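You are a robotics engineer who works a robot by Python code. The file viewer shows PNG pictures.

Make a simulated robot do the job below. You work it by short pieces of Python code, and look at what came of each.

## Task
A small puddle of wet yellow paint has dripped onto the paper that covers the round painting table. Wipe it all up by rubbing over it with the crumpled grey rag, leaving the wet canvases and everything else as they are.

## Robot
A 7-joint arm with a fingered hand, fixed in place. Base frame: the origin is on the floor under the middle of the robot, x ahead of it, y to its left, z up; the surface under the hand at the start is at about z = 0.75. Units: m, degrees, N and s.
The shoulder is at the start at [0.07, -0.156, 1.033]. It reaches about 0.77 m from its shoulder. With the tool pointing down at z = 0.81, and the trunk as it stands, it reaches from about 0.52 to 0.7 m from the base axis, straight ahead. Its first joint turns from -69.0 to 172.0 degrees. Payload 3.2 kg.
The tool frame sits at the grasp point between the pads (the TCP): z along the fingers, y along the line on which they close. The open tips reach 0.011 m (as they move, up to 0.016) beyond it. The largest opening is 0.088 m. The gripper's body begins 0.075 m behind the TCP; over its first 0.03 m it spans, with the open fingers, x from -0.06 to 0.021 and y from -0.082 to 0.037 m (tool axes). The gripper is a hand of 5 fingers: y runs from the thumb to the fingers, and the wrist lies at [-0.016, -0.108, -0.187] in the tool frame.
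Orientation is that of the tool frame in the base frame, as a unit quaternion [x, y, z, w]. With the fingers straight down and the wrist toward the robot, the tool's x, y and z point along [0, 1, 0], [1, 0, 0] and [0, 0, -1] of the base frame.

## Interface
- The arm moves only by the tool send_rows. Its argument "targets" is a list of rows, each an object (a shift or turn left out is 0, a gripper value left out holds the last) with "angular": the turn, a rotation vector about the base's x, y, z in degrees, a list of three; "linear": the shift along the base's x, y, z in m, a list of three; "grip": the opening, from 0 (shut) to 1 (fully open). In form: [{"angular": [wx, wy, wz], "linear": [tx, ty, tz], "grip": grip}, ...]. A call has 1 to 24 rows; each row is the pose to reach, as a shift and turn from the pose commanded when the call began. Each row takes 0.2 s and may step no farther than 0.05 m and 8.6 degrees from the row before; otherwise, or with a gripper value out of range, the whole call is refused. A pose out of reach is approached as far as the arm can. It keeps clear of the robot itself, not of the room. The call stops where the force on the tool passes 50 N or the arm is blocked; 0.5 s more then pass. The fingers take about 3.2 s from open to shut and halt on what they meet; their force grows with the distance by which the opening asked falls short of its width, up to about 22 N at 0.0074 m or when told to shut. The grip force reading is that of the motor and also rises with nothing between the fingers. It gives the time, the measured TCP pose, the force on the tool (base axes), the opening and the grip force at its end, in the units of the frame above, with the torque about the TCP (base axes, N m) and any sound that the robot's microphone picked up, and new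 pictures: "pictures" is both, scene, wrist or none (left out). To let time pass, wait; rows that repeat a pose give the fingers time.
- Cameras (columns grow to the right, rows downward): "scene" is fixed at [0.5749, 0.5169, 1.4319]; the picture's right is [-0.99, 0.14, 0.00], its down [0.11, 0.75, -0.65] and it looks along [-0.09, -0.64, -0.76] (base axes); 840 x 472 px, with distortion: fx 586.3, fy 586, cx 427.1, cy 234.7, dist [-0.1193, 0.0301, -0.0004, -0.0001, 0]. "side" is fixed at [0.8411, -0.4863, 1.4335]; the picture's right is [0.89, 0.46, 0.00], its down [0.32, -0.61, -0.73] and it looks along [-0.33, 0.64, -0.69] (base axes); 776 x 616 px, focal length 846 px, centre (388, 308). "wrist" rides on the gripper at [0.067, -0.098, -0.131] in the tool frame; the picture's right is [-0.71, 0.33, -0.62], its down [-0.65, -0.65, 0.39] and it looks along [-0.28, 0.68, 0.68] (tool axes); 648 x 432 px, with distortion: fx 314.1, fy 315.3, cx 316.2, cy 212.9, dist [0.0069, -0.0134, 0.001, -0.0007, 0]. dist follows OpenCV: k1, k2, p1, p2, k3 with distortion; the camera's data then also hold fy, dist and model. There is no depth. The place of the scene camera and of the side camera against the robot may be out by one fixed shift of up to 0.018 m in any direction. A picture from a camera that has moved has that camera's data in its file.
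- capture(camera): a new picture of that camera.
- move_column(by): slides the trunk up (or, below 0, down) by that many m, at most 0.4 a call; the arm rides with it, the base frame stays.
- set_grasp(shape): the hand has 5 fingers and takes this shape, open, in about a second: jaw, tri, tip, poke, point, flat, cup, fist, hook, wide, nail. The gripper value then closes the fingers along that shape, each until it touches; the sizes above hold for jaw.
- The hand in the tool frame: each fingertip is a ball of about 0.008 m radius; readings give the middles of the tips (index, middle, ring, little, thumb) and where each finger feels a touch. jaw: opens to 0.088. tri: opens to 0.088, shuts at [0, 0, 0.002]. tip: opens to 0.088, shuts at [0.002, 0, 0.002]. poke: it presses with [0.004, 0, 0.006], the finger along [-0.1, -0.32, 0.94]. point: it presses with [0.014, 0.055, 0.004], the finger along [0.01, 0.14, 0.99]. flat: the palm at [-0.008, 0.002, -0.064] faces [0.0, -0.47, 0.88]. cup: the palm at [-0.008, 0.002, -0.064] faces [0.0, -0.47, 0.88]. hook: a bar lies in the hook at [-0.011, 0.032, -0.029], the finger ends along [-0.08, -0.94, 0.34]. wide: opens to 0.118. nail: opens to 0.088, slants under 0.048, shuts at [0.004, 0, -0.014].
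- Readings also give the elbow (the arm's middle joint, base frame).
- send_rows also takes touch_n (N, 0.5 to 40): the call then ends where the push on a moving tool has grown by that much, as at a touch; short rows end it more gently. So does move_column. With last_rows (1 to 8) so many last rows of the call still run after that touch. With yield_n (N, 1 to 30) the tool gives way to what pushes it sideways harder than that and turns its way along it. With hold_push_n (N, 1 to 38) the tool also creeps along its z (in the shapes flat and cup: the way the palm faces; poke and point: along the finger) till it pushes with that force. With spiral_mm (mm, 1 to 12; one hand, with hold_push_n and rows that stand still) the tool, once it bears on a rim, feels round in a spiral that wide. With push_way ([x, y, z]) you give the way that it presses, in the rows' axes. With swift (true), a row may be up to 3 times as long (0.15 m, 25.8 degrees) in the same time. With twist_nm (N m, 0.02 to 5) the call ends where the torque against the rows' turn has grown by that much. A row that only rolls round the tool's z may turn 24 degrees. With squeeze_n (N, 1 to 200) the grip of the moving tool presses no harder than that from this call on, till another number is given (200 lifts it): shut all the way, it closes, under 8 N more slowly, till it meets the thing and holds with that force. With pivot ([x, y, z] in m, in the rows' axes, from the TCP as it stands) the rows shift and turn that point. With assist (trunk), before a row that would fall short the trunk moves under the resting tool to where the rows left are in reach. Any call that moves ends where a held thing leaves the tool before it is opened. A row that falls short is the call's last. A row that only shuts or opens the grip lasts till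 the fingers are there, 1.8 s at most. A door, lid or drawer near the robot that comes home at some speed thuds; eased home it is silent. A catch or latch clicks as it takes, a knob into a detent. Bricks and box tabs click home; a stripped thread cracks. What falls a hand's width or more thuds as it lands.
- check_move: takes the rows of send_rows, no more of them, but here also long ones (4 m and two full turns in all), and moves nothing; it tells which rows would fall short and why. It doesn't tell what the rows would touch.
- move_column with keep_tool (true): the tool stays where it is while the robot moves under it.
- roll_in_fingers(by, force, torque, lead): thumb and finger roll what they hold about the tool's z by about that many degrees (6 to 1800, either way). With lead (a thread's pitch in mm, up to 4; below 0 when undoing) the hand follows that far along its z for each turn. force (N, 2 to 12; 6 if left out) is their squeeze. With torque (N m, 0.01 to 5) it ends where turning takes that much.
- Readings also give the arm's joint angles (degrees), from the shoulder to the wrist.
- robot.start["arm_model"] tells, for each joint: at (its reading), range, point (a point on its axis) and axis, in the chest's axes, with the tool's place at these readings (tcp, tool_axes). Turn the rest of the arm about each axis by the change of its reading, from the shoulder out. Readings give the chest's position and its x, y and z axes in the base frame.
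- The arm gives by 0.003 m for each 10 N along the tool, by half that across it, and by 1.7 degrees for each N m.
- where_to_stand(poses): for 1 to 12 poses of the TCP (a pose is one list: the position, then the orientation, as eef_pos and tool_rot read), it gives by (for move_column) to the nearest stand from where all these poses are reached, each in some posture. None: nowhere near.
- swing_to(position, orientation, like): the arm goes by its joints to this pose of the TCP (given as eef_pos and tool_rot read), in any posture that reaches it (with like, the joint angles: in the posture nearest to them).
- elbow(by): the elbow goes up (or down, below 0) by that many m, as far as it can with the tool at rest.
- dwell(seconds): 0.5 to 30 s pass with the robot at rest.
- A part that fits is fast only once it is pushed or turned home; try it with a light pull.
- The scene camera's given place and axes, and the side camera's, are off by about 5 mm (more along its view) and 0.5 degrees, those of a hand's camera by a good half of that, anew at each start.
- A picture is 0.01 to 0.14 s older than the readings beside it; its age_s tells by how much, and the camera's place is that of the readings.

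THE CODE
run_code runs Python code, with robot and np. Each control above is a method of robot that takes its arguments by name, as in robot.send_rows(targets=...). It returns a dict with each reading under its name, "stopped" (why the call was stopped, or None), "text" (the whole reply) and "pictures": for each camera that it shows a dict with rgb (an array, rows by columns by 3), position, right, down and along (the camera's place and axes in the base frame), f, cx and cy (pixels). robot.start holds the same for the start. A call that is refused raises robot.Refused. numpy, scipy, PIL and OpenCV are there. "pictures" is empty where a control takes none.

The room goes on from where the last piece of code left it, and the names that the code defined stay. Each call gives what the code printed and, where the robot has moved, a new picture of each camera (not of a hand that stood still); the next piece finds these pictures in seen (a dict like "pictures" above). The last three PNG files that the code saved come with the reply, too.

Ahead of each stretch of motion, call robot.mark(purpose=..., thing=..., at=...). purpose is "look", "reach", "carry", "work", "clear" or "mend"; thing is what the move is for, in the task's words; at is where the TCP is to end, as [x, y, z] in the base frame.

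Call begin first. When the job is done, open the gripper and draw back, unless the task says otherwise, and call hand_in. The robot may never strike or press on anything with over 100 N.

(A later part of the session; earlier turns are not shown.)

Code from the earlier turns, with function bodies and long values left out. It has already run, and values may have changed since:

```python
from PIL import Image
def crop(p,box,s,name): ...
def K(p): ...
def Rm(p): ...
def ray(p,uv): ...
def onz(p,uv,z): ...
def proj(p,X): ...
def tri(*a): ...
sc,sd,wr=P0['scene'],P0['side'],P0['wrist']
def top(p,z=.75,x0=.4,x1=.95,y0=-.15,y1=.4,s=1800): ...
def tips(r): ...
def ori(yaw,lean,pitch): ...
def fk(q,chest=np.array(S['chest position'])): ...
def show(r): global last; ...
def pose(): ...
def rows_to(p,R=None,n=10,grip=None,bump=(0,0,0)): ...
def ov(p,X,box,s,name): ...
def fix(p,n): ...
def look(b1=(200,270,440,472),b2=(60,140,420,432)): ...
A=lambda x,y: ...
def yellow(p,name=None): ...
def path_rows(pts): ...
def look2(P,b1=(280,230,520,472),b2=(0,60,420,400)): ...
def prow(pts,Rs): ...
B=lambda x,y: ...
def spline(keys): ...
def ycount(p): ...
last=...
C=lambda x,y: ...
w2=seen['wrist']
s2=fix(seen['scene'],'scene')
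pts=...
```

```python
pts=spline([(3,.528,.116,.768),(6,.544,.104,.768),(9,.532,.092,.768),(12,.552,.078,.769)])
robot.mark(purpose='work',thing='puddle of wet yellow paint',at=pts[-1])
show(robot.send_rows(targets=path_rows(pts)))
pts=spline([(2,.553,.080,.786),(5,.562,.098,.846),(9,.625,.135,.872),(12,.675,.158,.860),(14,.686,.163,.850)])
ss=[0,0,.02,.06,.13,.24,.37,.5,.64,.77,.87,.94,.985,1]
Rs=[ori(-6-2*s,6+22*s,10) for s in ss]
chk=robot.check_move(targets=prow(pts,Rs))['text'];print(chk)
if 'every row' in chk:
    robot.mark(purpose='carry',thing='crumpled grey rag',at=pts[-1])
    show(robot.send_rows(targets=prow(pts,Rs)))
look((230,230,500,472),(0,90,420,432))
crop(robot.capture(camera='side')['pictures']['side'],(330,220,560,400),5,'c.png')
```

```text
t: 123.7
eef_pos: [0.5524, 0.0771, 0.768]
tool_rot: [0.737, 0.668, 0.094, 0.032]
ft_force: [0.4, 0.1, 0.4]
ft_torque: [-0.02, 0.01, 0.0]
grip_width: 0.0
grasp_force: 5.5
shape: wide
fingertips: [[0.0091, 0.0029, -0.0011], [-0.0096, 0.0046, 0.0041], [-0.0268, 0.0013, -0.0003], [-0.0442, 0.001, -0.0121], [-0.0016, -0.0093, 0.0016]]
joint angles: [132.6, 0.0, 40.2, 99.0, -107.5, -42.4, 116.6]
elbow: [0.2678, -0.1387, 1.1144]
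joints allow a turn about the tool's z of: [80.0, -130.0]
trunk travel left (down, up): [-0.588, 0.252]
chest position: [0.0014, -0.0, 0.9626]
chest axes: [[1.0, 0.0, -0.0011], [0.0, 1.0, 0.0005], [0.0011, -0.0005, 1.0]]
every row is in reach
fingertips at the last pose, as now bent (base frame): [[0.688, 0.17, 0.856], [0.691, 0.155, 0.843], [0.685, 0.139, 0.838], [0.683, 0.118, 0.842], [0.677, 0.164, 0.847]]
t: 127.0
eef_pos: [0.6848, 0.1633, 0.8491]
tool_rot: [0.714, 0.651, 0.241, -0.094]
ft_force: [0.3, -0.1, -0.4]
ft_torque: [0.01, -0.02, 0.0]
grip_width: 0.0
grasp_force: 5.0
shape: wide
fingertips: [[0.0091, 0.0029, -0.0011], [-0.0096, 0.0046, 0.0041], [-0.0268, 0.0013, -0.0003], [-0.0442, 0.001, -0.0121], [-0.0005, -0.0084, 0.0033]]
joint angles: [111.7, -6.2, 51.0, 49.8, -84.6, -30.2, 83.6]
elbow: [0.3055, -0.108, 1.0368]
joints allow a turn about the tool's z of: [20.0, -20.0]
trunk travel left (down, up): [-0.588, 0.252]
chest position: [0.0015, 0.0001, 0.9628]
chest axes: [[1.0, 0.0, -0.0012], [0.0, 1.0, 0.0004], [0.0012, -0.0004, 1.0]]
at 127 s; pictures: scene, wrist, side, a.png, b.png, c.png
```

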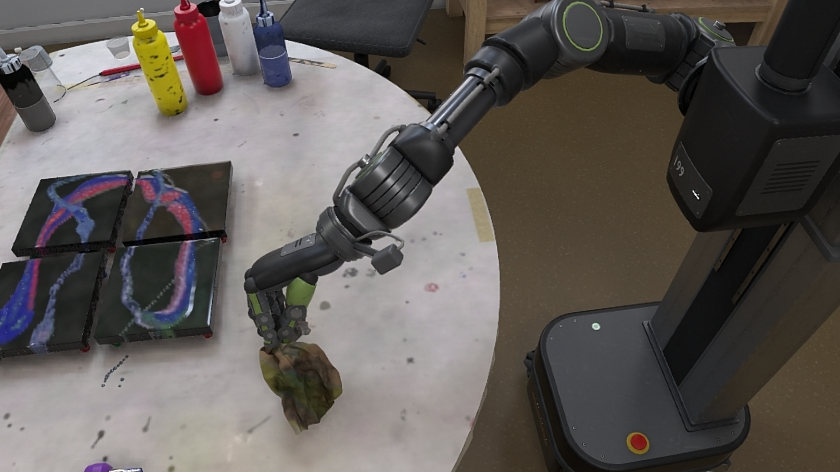

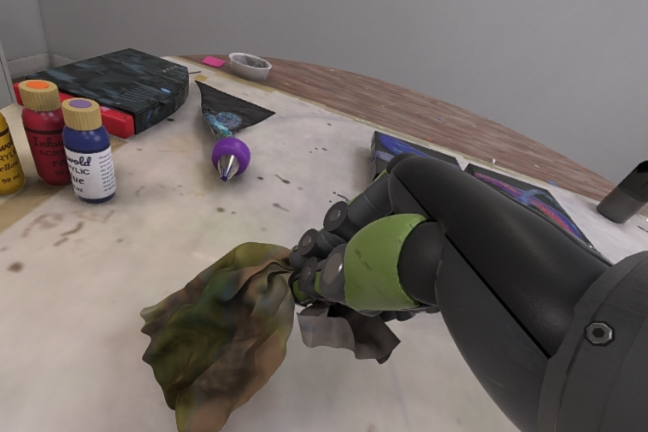

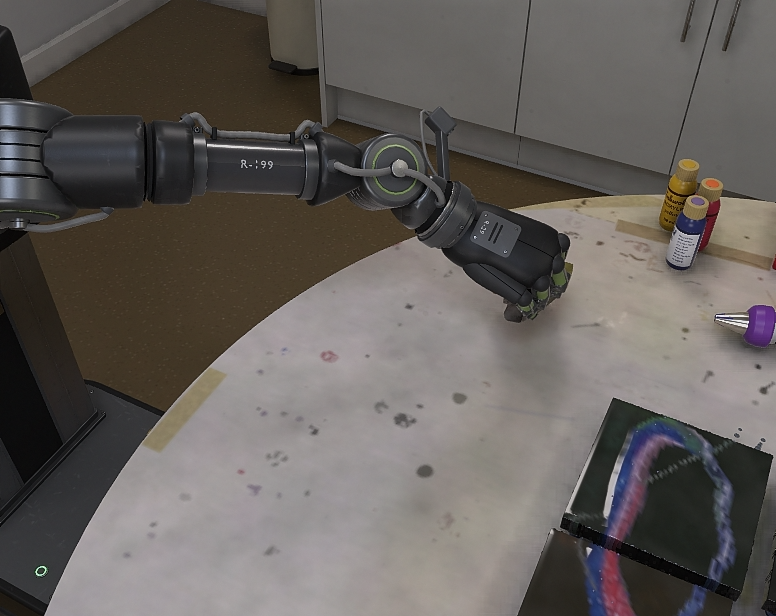

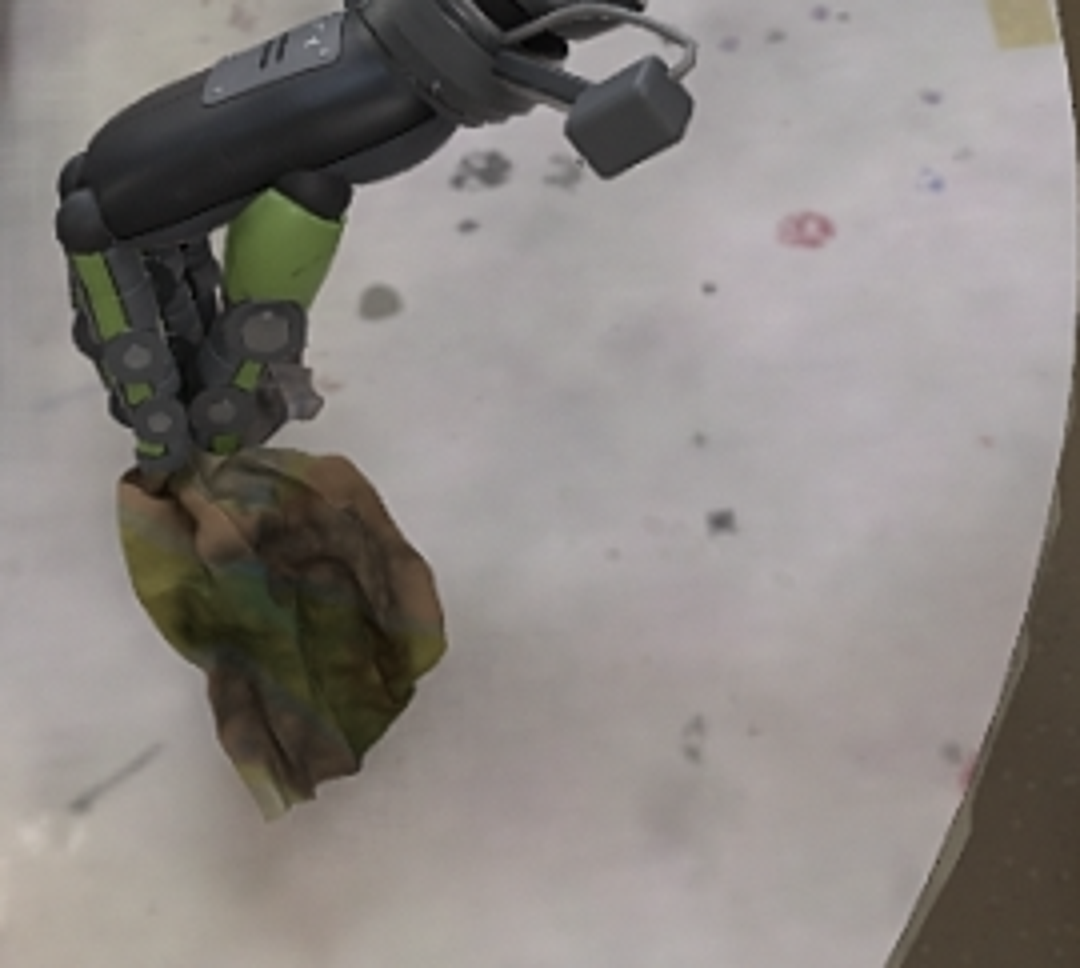

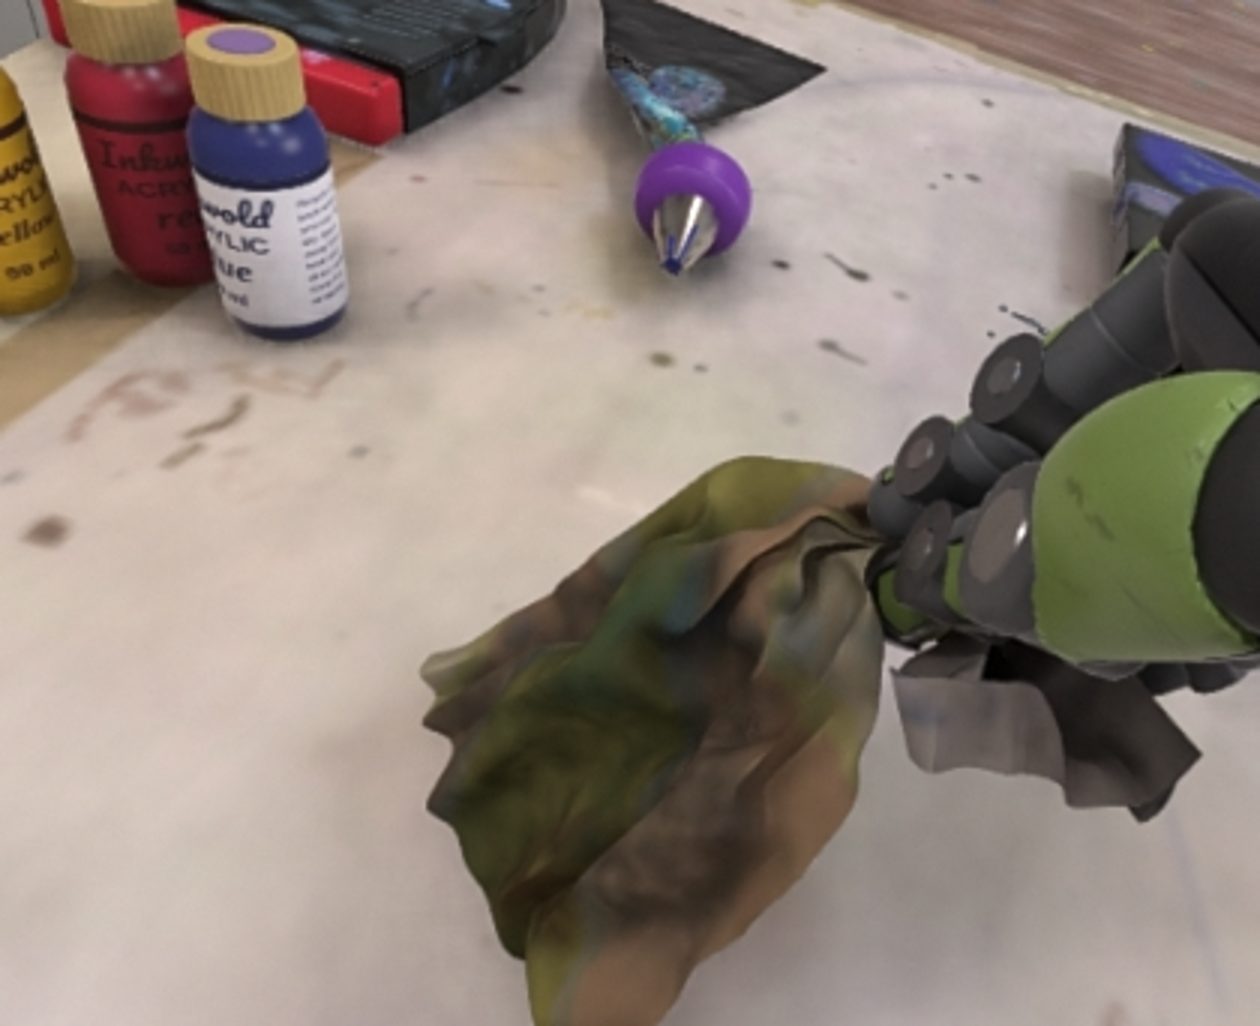

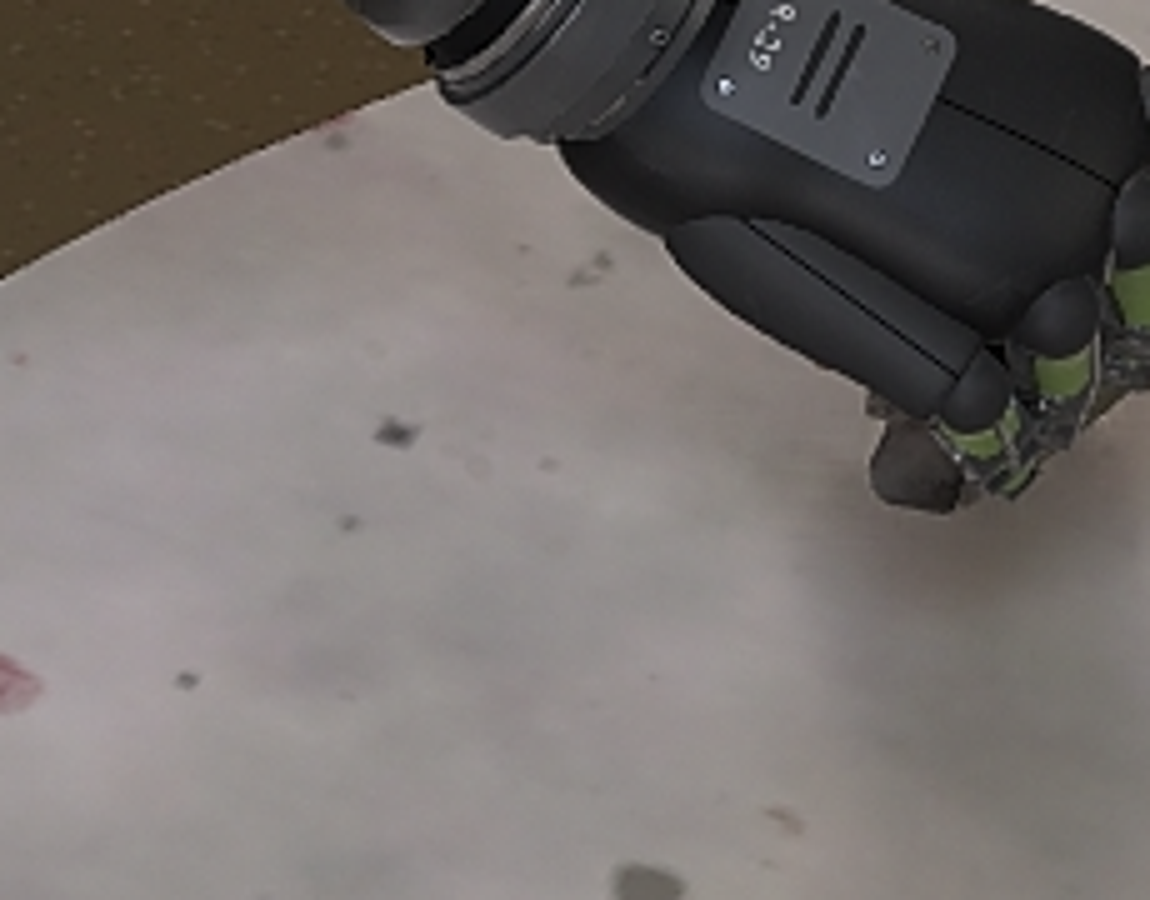

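```python
pts=spline([(3,.697,.182,.835),(6,.693,.168,.800),(9,.688,.147,.777),(10,.688,.145,.775)])
Rs=[ori(-8+8*s,28-2*s,10+3*np.sin(np.pi*min(1,(i+1)/10)**.6)) for i,s in enumerate((0,0,0,.08,.25,.45,.65,.85,.96,1))]
chk=robot.check_move(targets=prow(pts,Rs))['text'];print(chk)
if 'every row' in chk:
    robot.mark(purpose='carry',thing='crumpled grey rag',at=pts[-1])
    show(robot.send_rows(targets=prow(pts,Rs)))
    print(tips(last).round(4))
    look((200,230,470,472),(0,90,420,432))
```

```text
every row is in reach
fingertips at the last pose, as now bent (base frame): [[0.691, 0.152, 0.782], [0.695, 0.138, 0.769], [0.691, 0.121, 0.765], [0.692, 0.1, 0.769], [0.68, 0.145, 0.772]]
t: 129.9
eef_pos: [0.6877, 0.1438, 0.7762]
tool_rot: [0.675, 0.698, 0.217, -0.096]
ft_force: [0.6, -0.5, -0.2]
ft_torque: [0.0, -0.02, 0.01]
grip_width: 0.0
grasp_force: 5.3
shape: wide
fingertips: [[0.0091, 0.0029, -0.0011], [-0.0096, 0.0046, 0.0041], [-0.0268, 0.0013, -0.0003], [-0.0442, 0.001, -0.0121], [-0.0005, -0.0084, 0.0033]]
joint angles: [102.1, -2.5, 51.6, 48.5, -86.0, -22.6, 72.1]
elbow: [0.3125, -0.1238, 0.999]
joints allow a turn about the tool's z of: [30.0, -10.0]
trunk travel left (down, up): [-0.588, 0.252]
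chest position: [0.0014, -0.0024, 0.9644]
chest axes: [[1.0, 0.0, -0.0013], [0.0, 1.0, 0.0003], [0.0013, -0.0003, 1.0]]
[[0.6897 0.1515 0.7816]
 [0.6935 0.1369 0.7693]
 [0.6908 0.1195 0.7652]
 [0.6898 0.0987 0.7682]
 [0.68   0.1448 0.7716]]
at 130 s; pictures: scene, wrist, side, a.png, b.png
```

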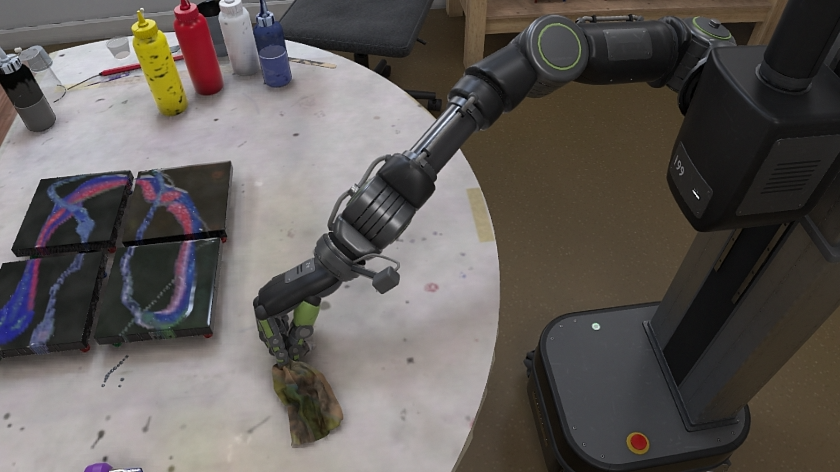

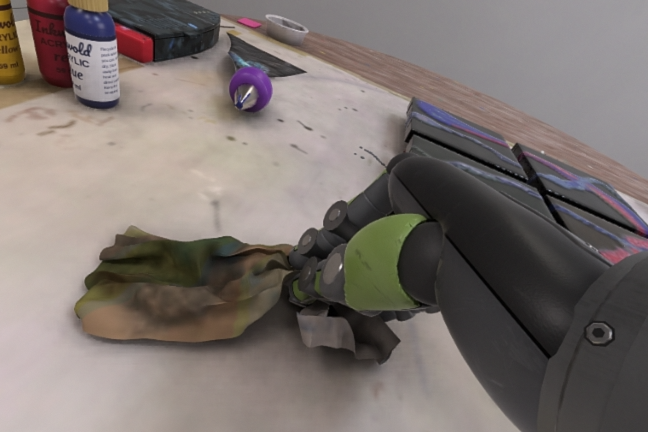

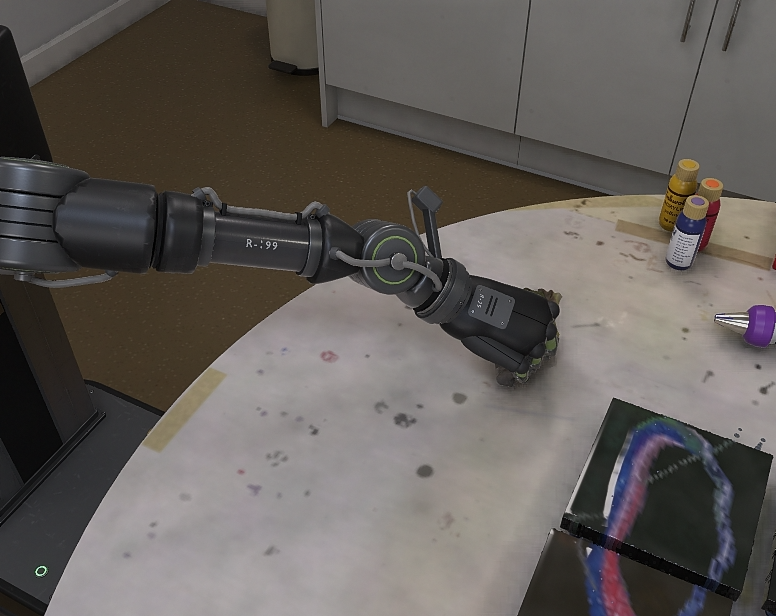

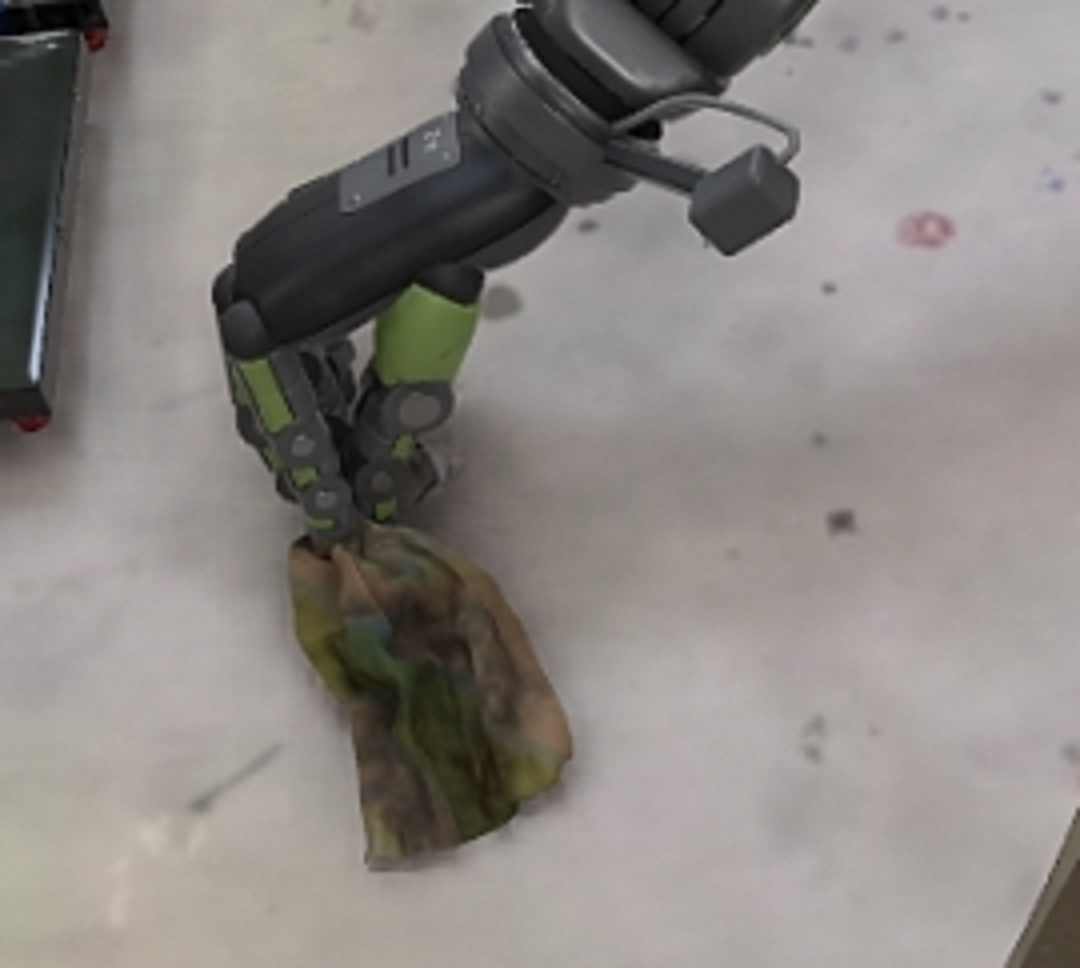

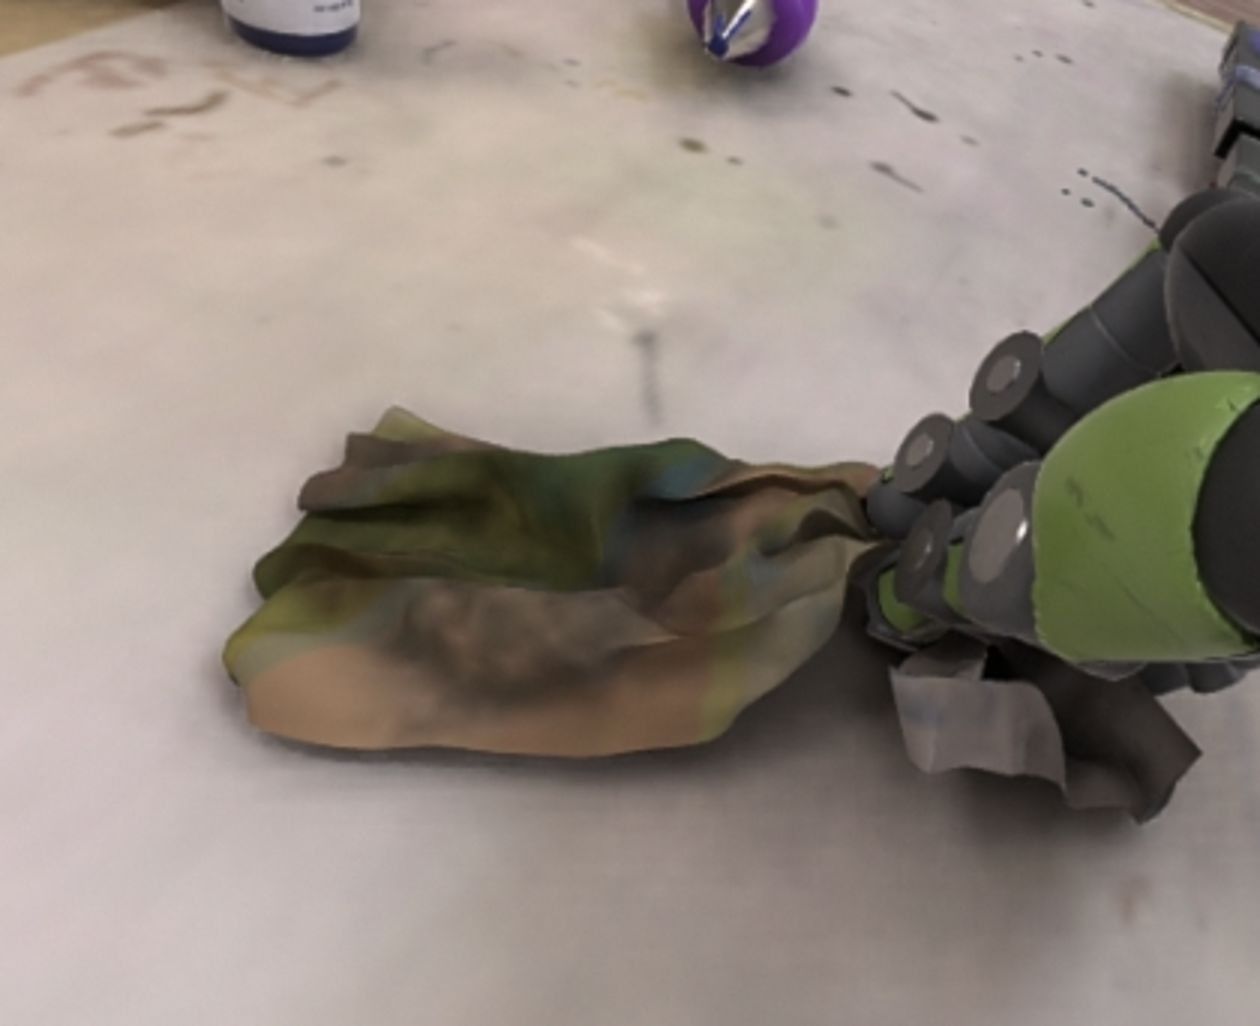

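```python
end=[.60,.0,.90]
robot.mark(purpose='clear',thing='crumpled grey rag',at=end)
show(robot.send_rows(targets=[{'grip':.42},{'grip':.75}]))
pts=spline([(2,.687,.142,.793),(4,.683,.134,.828),(7,.655,.088,.877),(11,*end)])
ss=[0,0,.03,.1,.22,.38,.56,.73,.87,.97,1]
rows=prow(pts,[ori(0,26-16*s,10-5*s) for s in ss])
chk=robot.check_move(targets=rows)['text'];print(chk)
if last['grip_width']>.07 and 'every row' in chk:
    show(robot.send_rows(targets=rows))
fa=robot.capture(camera='scene')['pictures']['scene'];fb=robot.capture(camera='side')['pictures']['side']
crop(fa,(220,260,500,472),4,'a.png');crop(fb,(330,220,630,420),4,'b.png')
Image.fromarray(np.hstack([top(fix(sc,'scene'),.755,.45,.85,0,.3,1800),top(fix(fa,'scene'),.755,.45,.85,0,.3,1800)])).save('c.png')
```

```text
t: 132.0
eef_pos: [0.6878, 0.1437, 0.7764]
tool_rot: [0.675, 0.698, 0.217, -0.096]
ft_force: [-0.3, 0.2, 0.1]
mean force: [0.26, -0.2, 0.01]
ft_torque: [-0.03, -0.01, -0.05]
grip_width: 0.0874
grasp_force: 0.1
shape: wide
fingertips: [[0.0081, 0.0487, -0.0003], [-0.0095, 0.0516, 0.0042], [-0.0271, 0.049, -0.0002], [-0.0454, 0.0472, -0.0204], [0.0001, -0.0526, 0.003]]
joint angles: [102.1, -2.6, 51.6, 48.5, -86.0, -22.6, 72.2]
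elbow: [0.3125, -0.1238, 0.999]
joints allow a turn about the tool's z of: [30.0, -10.0]
trunk travel left (down, up): [-0.588, 0.252]
chest position: [0.0014, -0.0024, 0.9644]
chest axes: [[1.0, 0.0, -0.0013], [0.0, 1.0, 0.0003], [0.0013, -0.0003, 1.0]]
every row is in reach
fingertips at the last pose, as now bent (base frame): [[0.649, 0.01, 0.907], [0.653, -0.008, 0.899], [0.65, -0.025, 0.899], [0.647, -0.047, 0.916], [0.548, 0.001, 0.892]]
t: 134.9
eef_pos: [0.5991, -0.0009, 0.8998]
tool_rot: [0.699, 0.708, 0.095, -0.033]
ft_force: [0.3, 0.0, -0.3]
ft_torque: [0.02, 0.02, -0.02]
grip_width: 0.0874
grasp_force: 0.1
shape: wide
fingertips: [[0.0081, 0.0487, -0.0003], [-0.0095, 0.0516, 0.0042], [-0.0277, 0.0495, -0.0004], [-0.0458, 0.0472, -0.02], [0.0001, -0.0526, 0.003]]
joint angles: [133.9, 27.1, 52.2, 89.3, -82.1, -45.7, 63.4]
elbow: [0.2493, -0.2485, 1.1159]
joints allow a turn about the tool's z of: [80.0, -90.0]
trunk travel left (down, up): [-0.588, 0.252]
chest position: [0.0008, -0.001, 0.9621]
chest axes: [[1.0, 0.0, -0.001], [0.0, 1.0, 0.0009], [0.001, -0.0009, 1.0]]
at 135 s; pictures: scene, wrist, side, a.png, b.png, c.png
```

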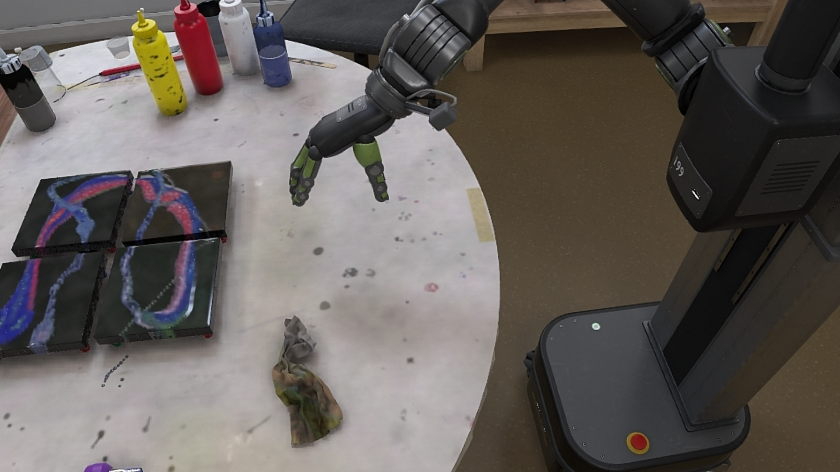

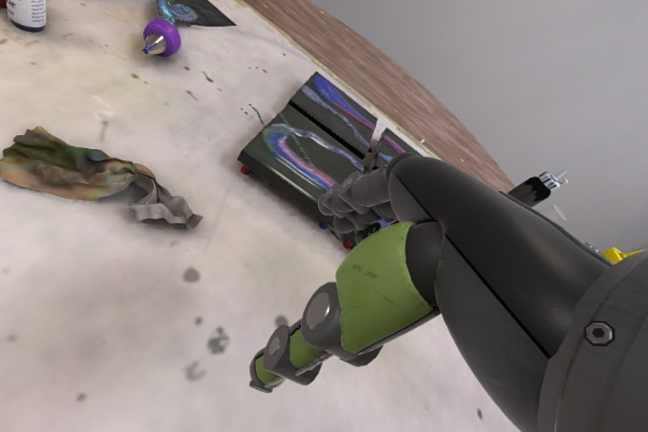

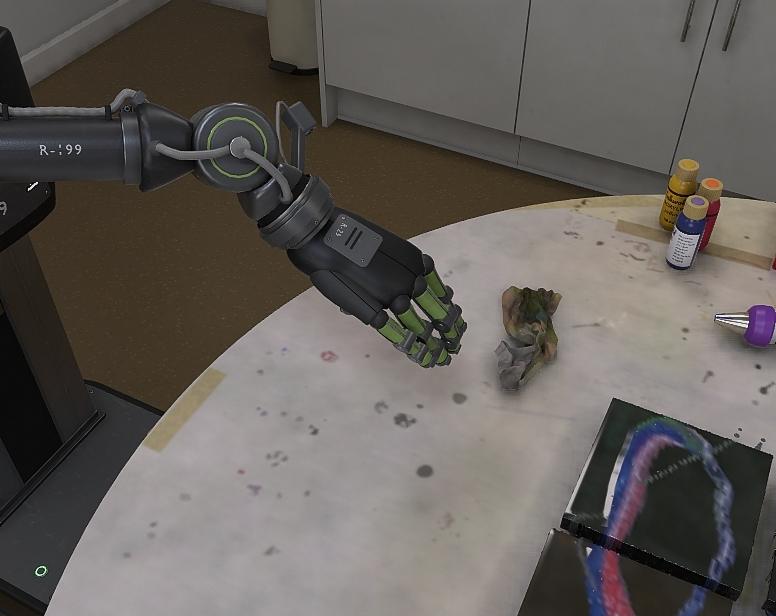

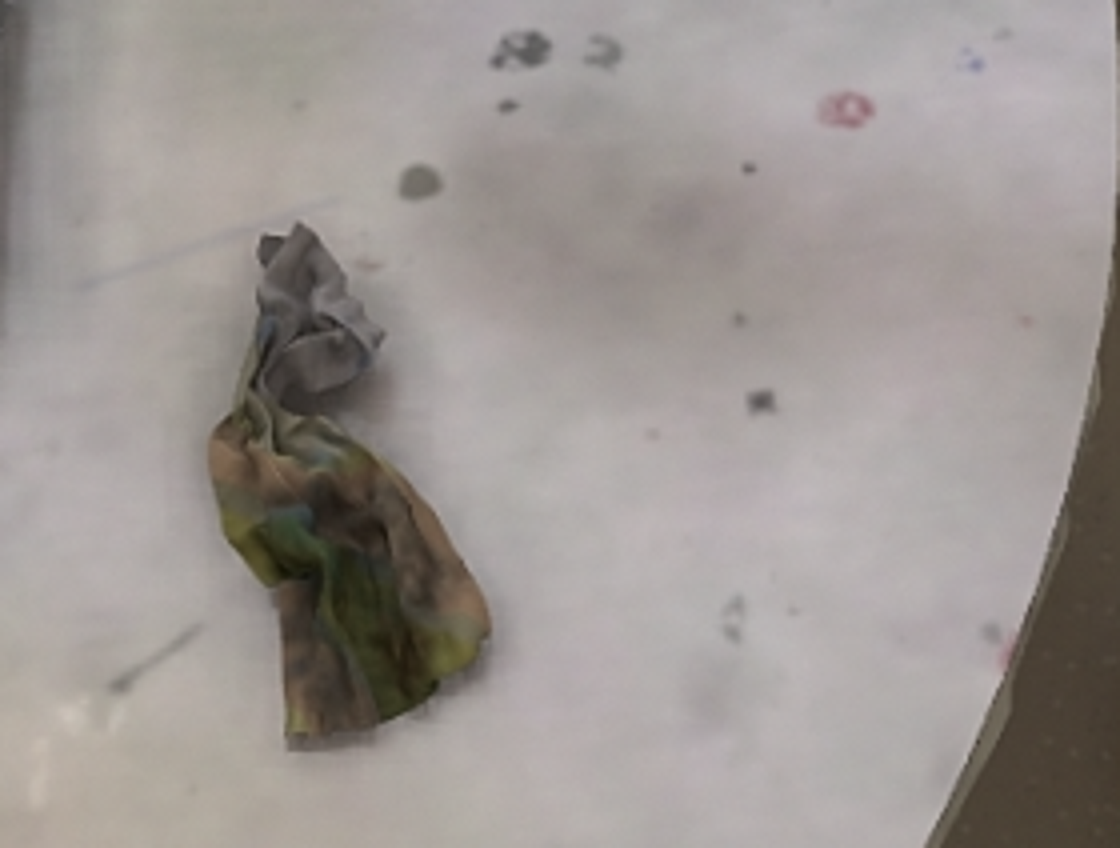

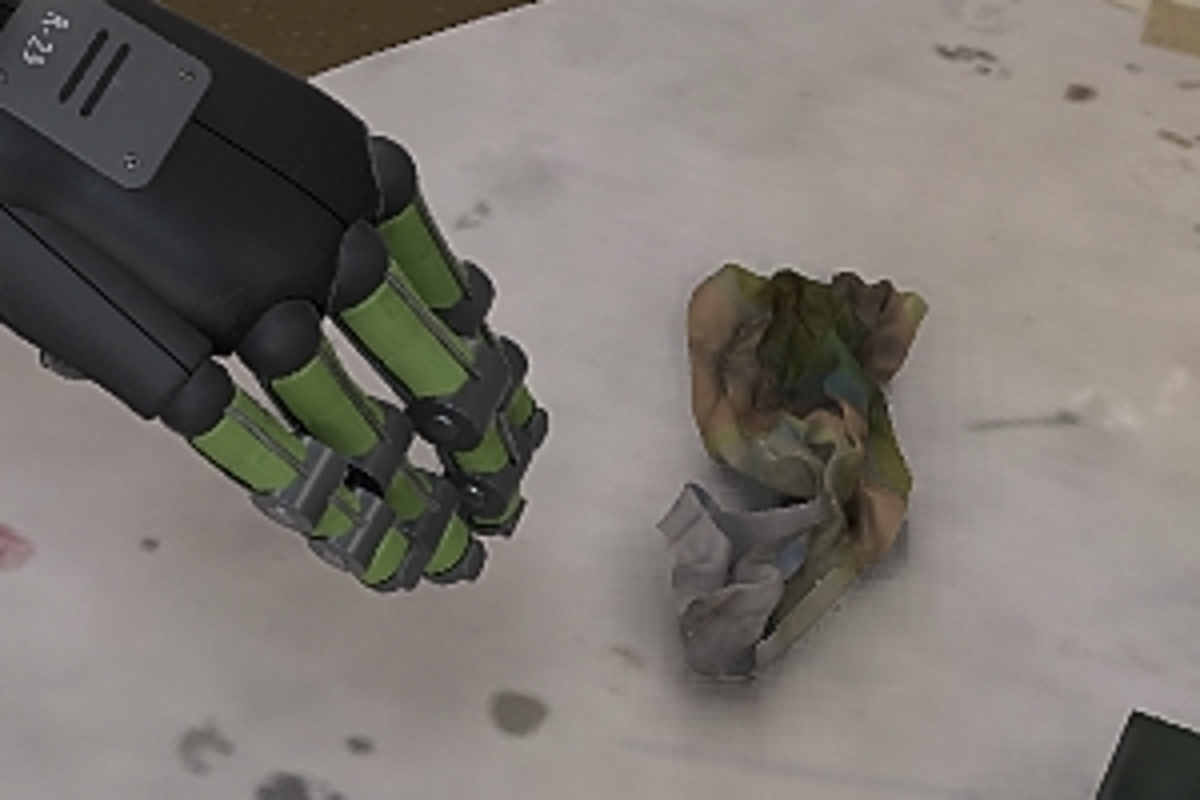

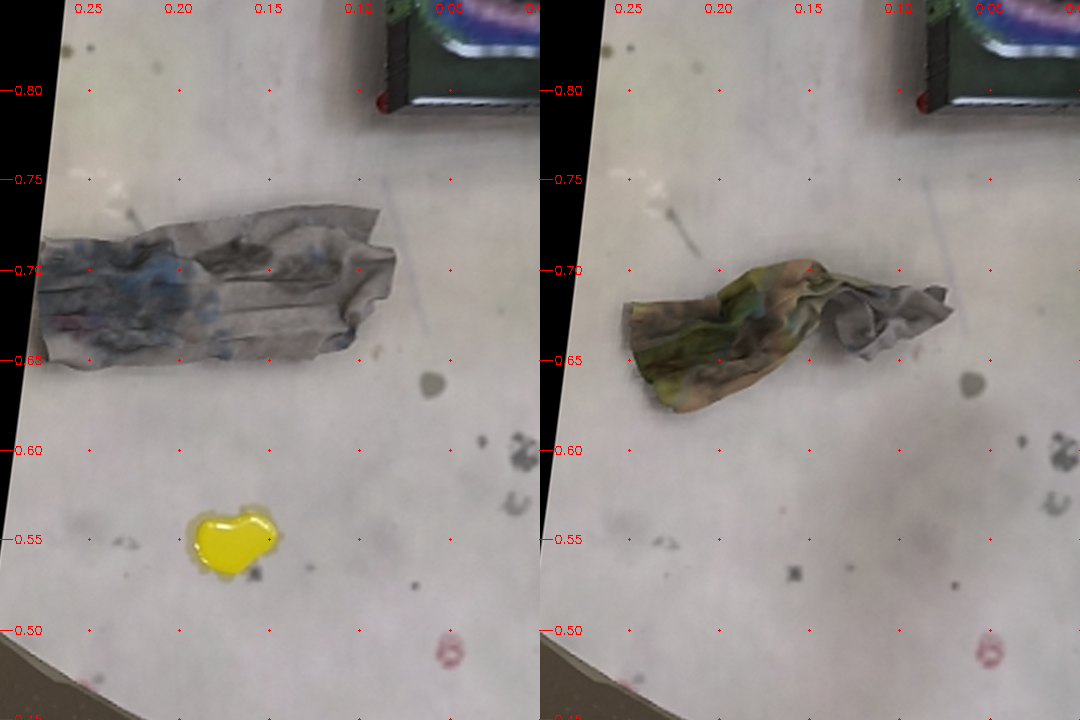

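Request:
hand_in()

```text
Handed in.
```

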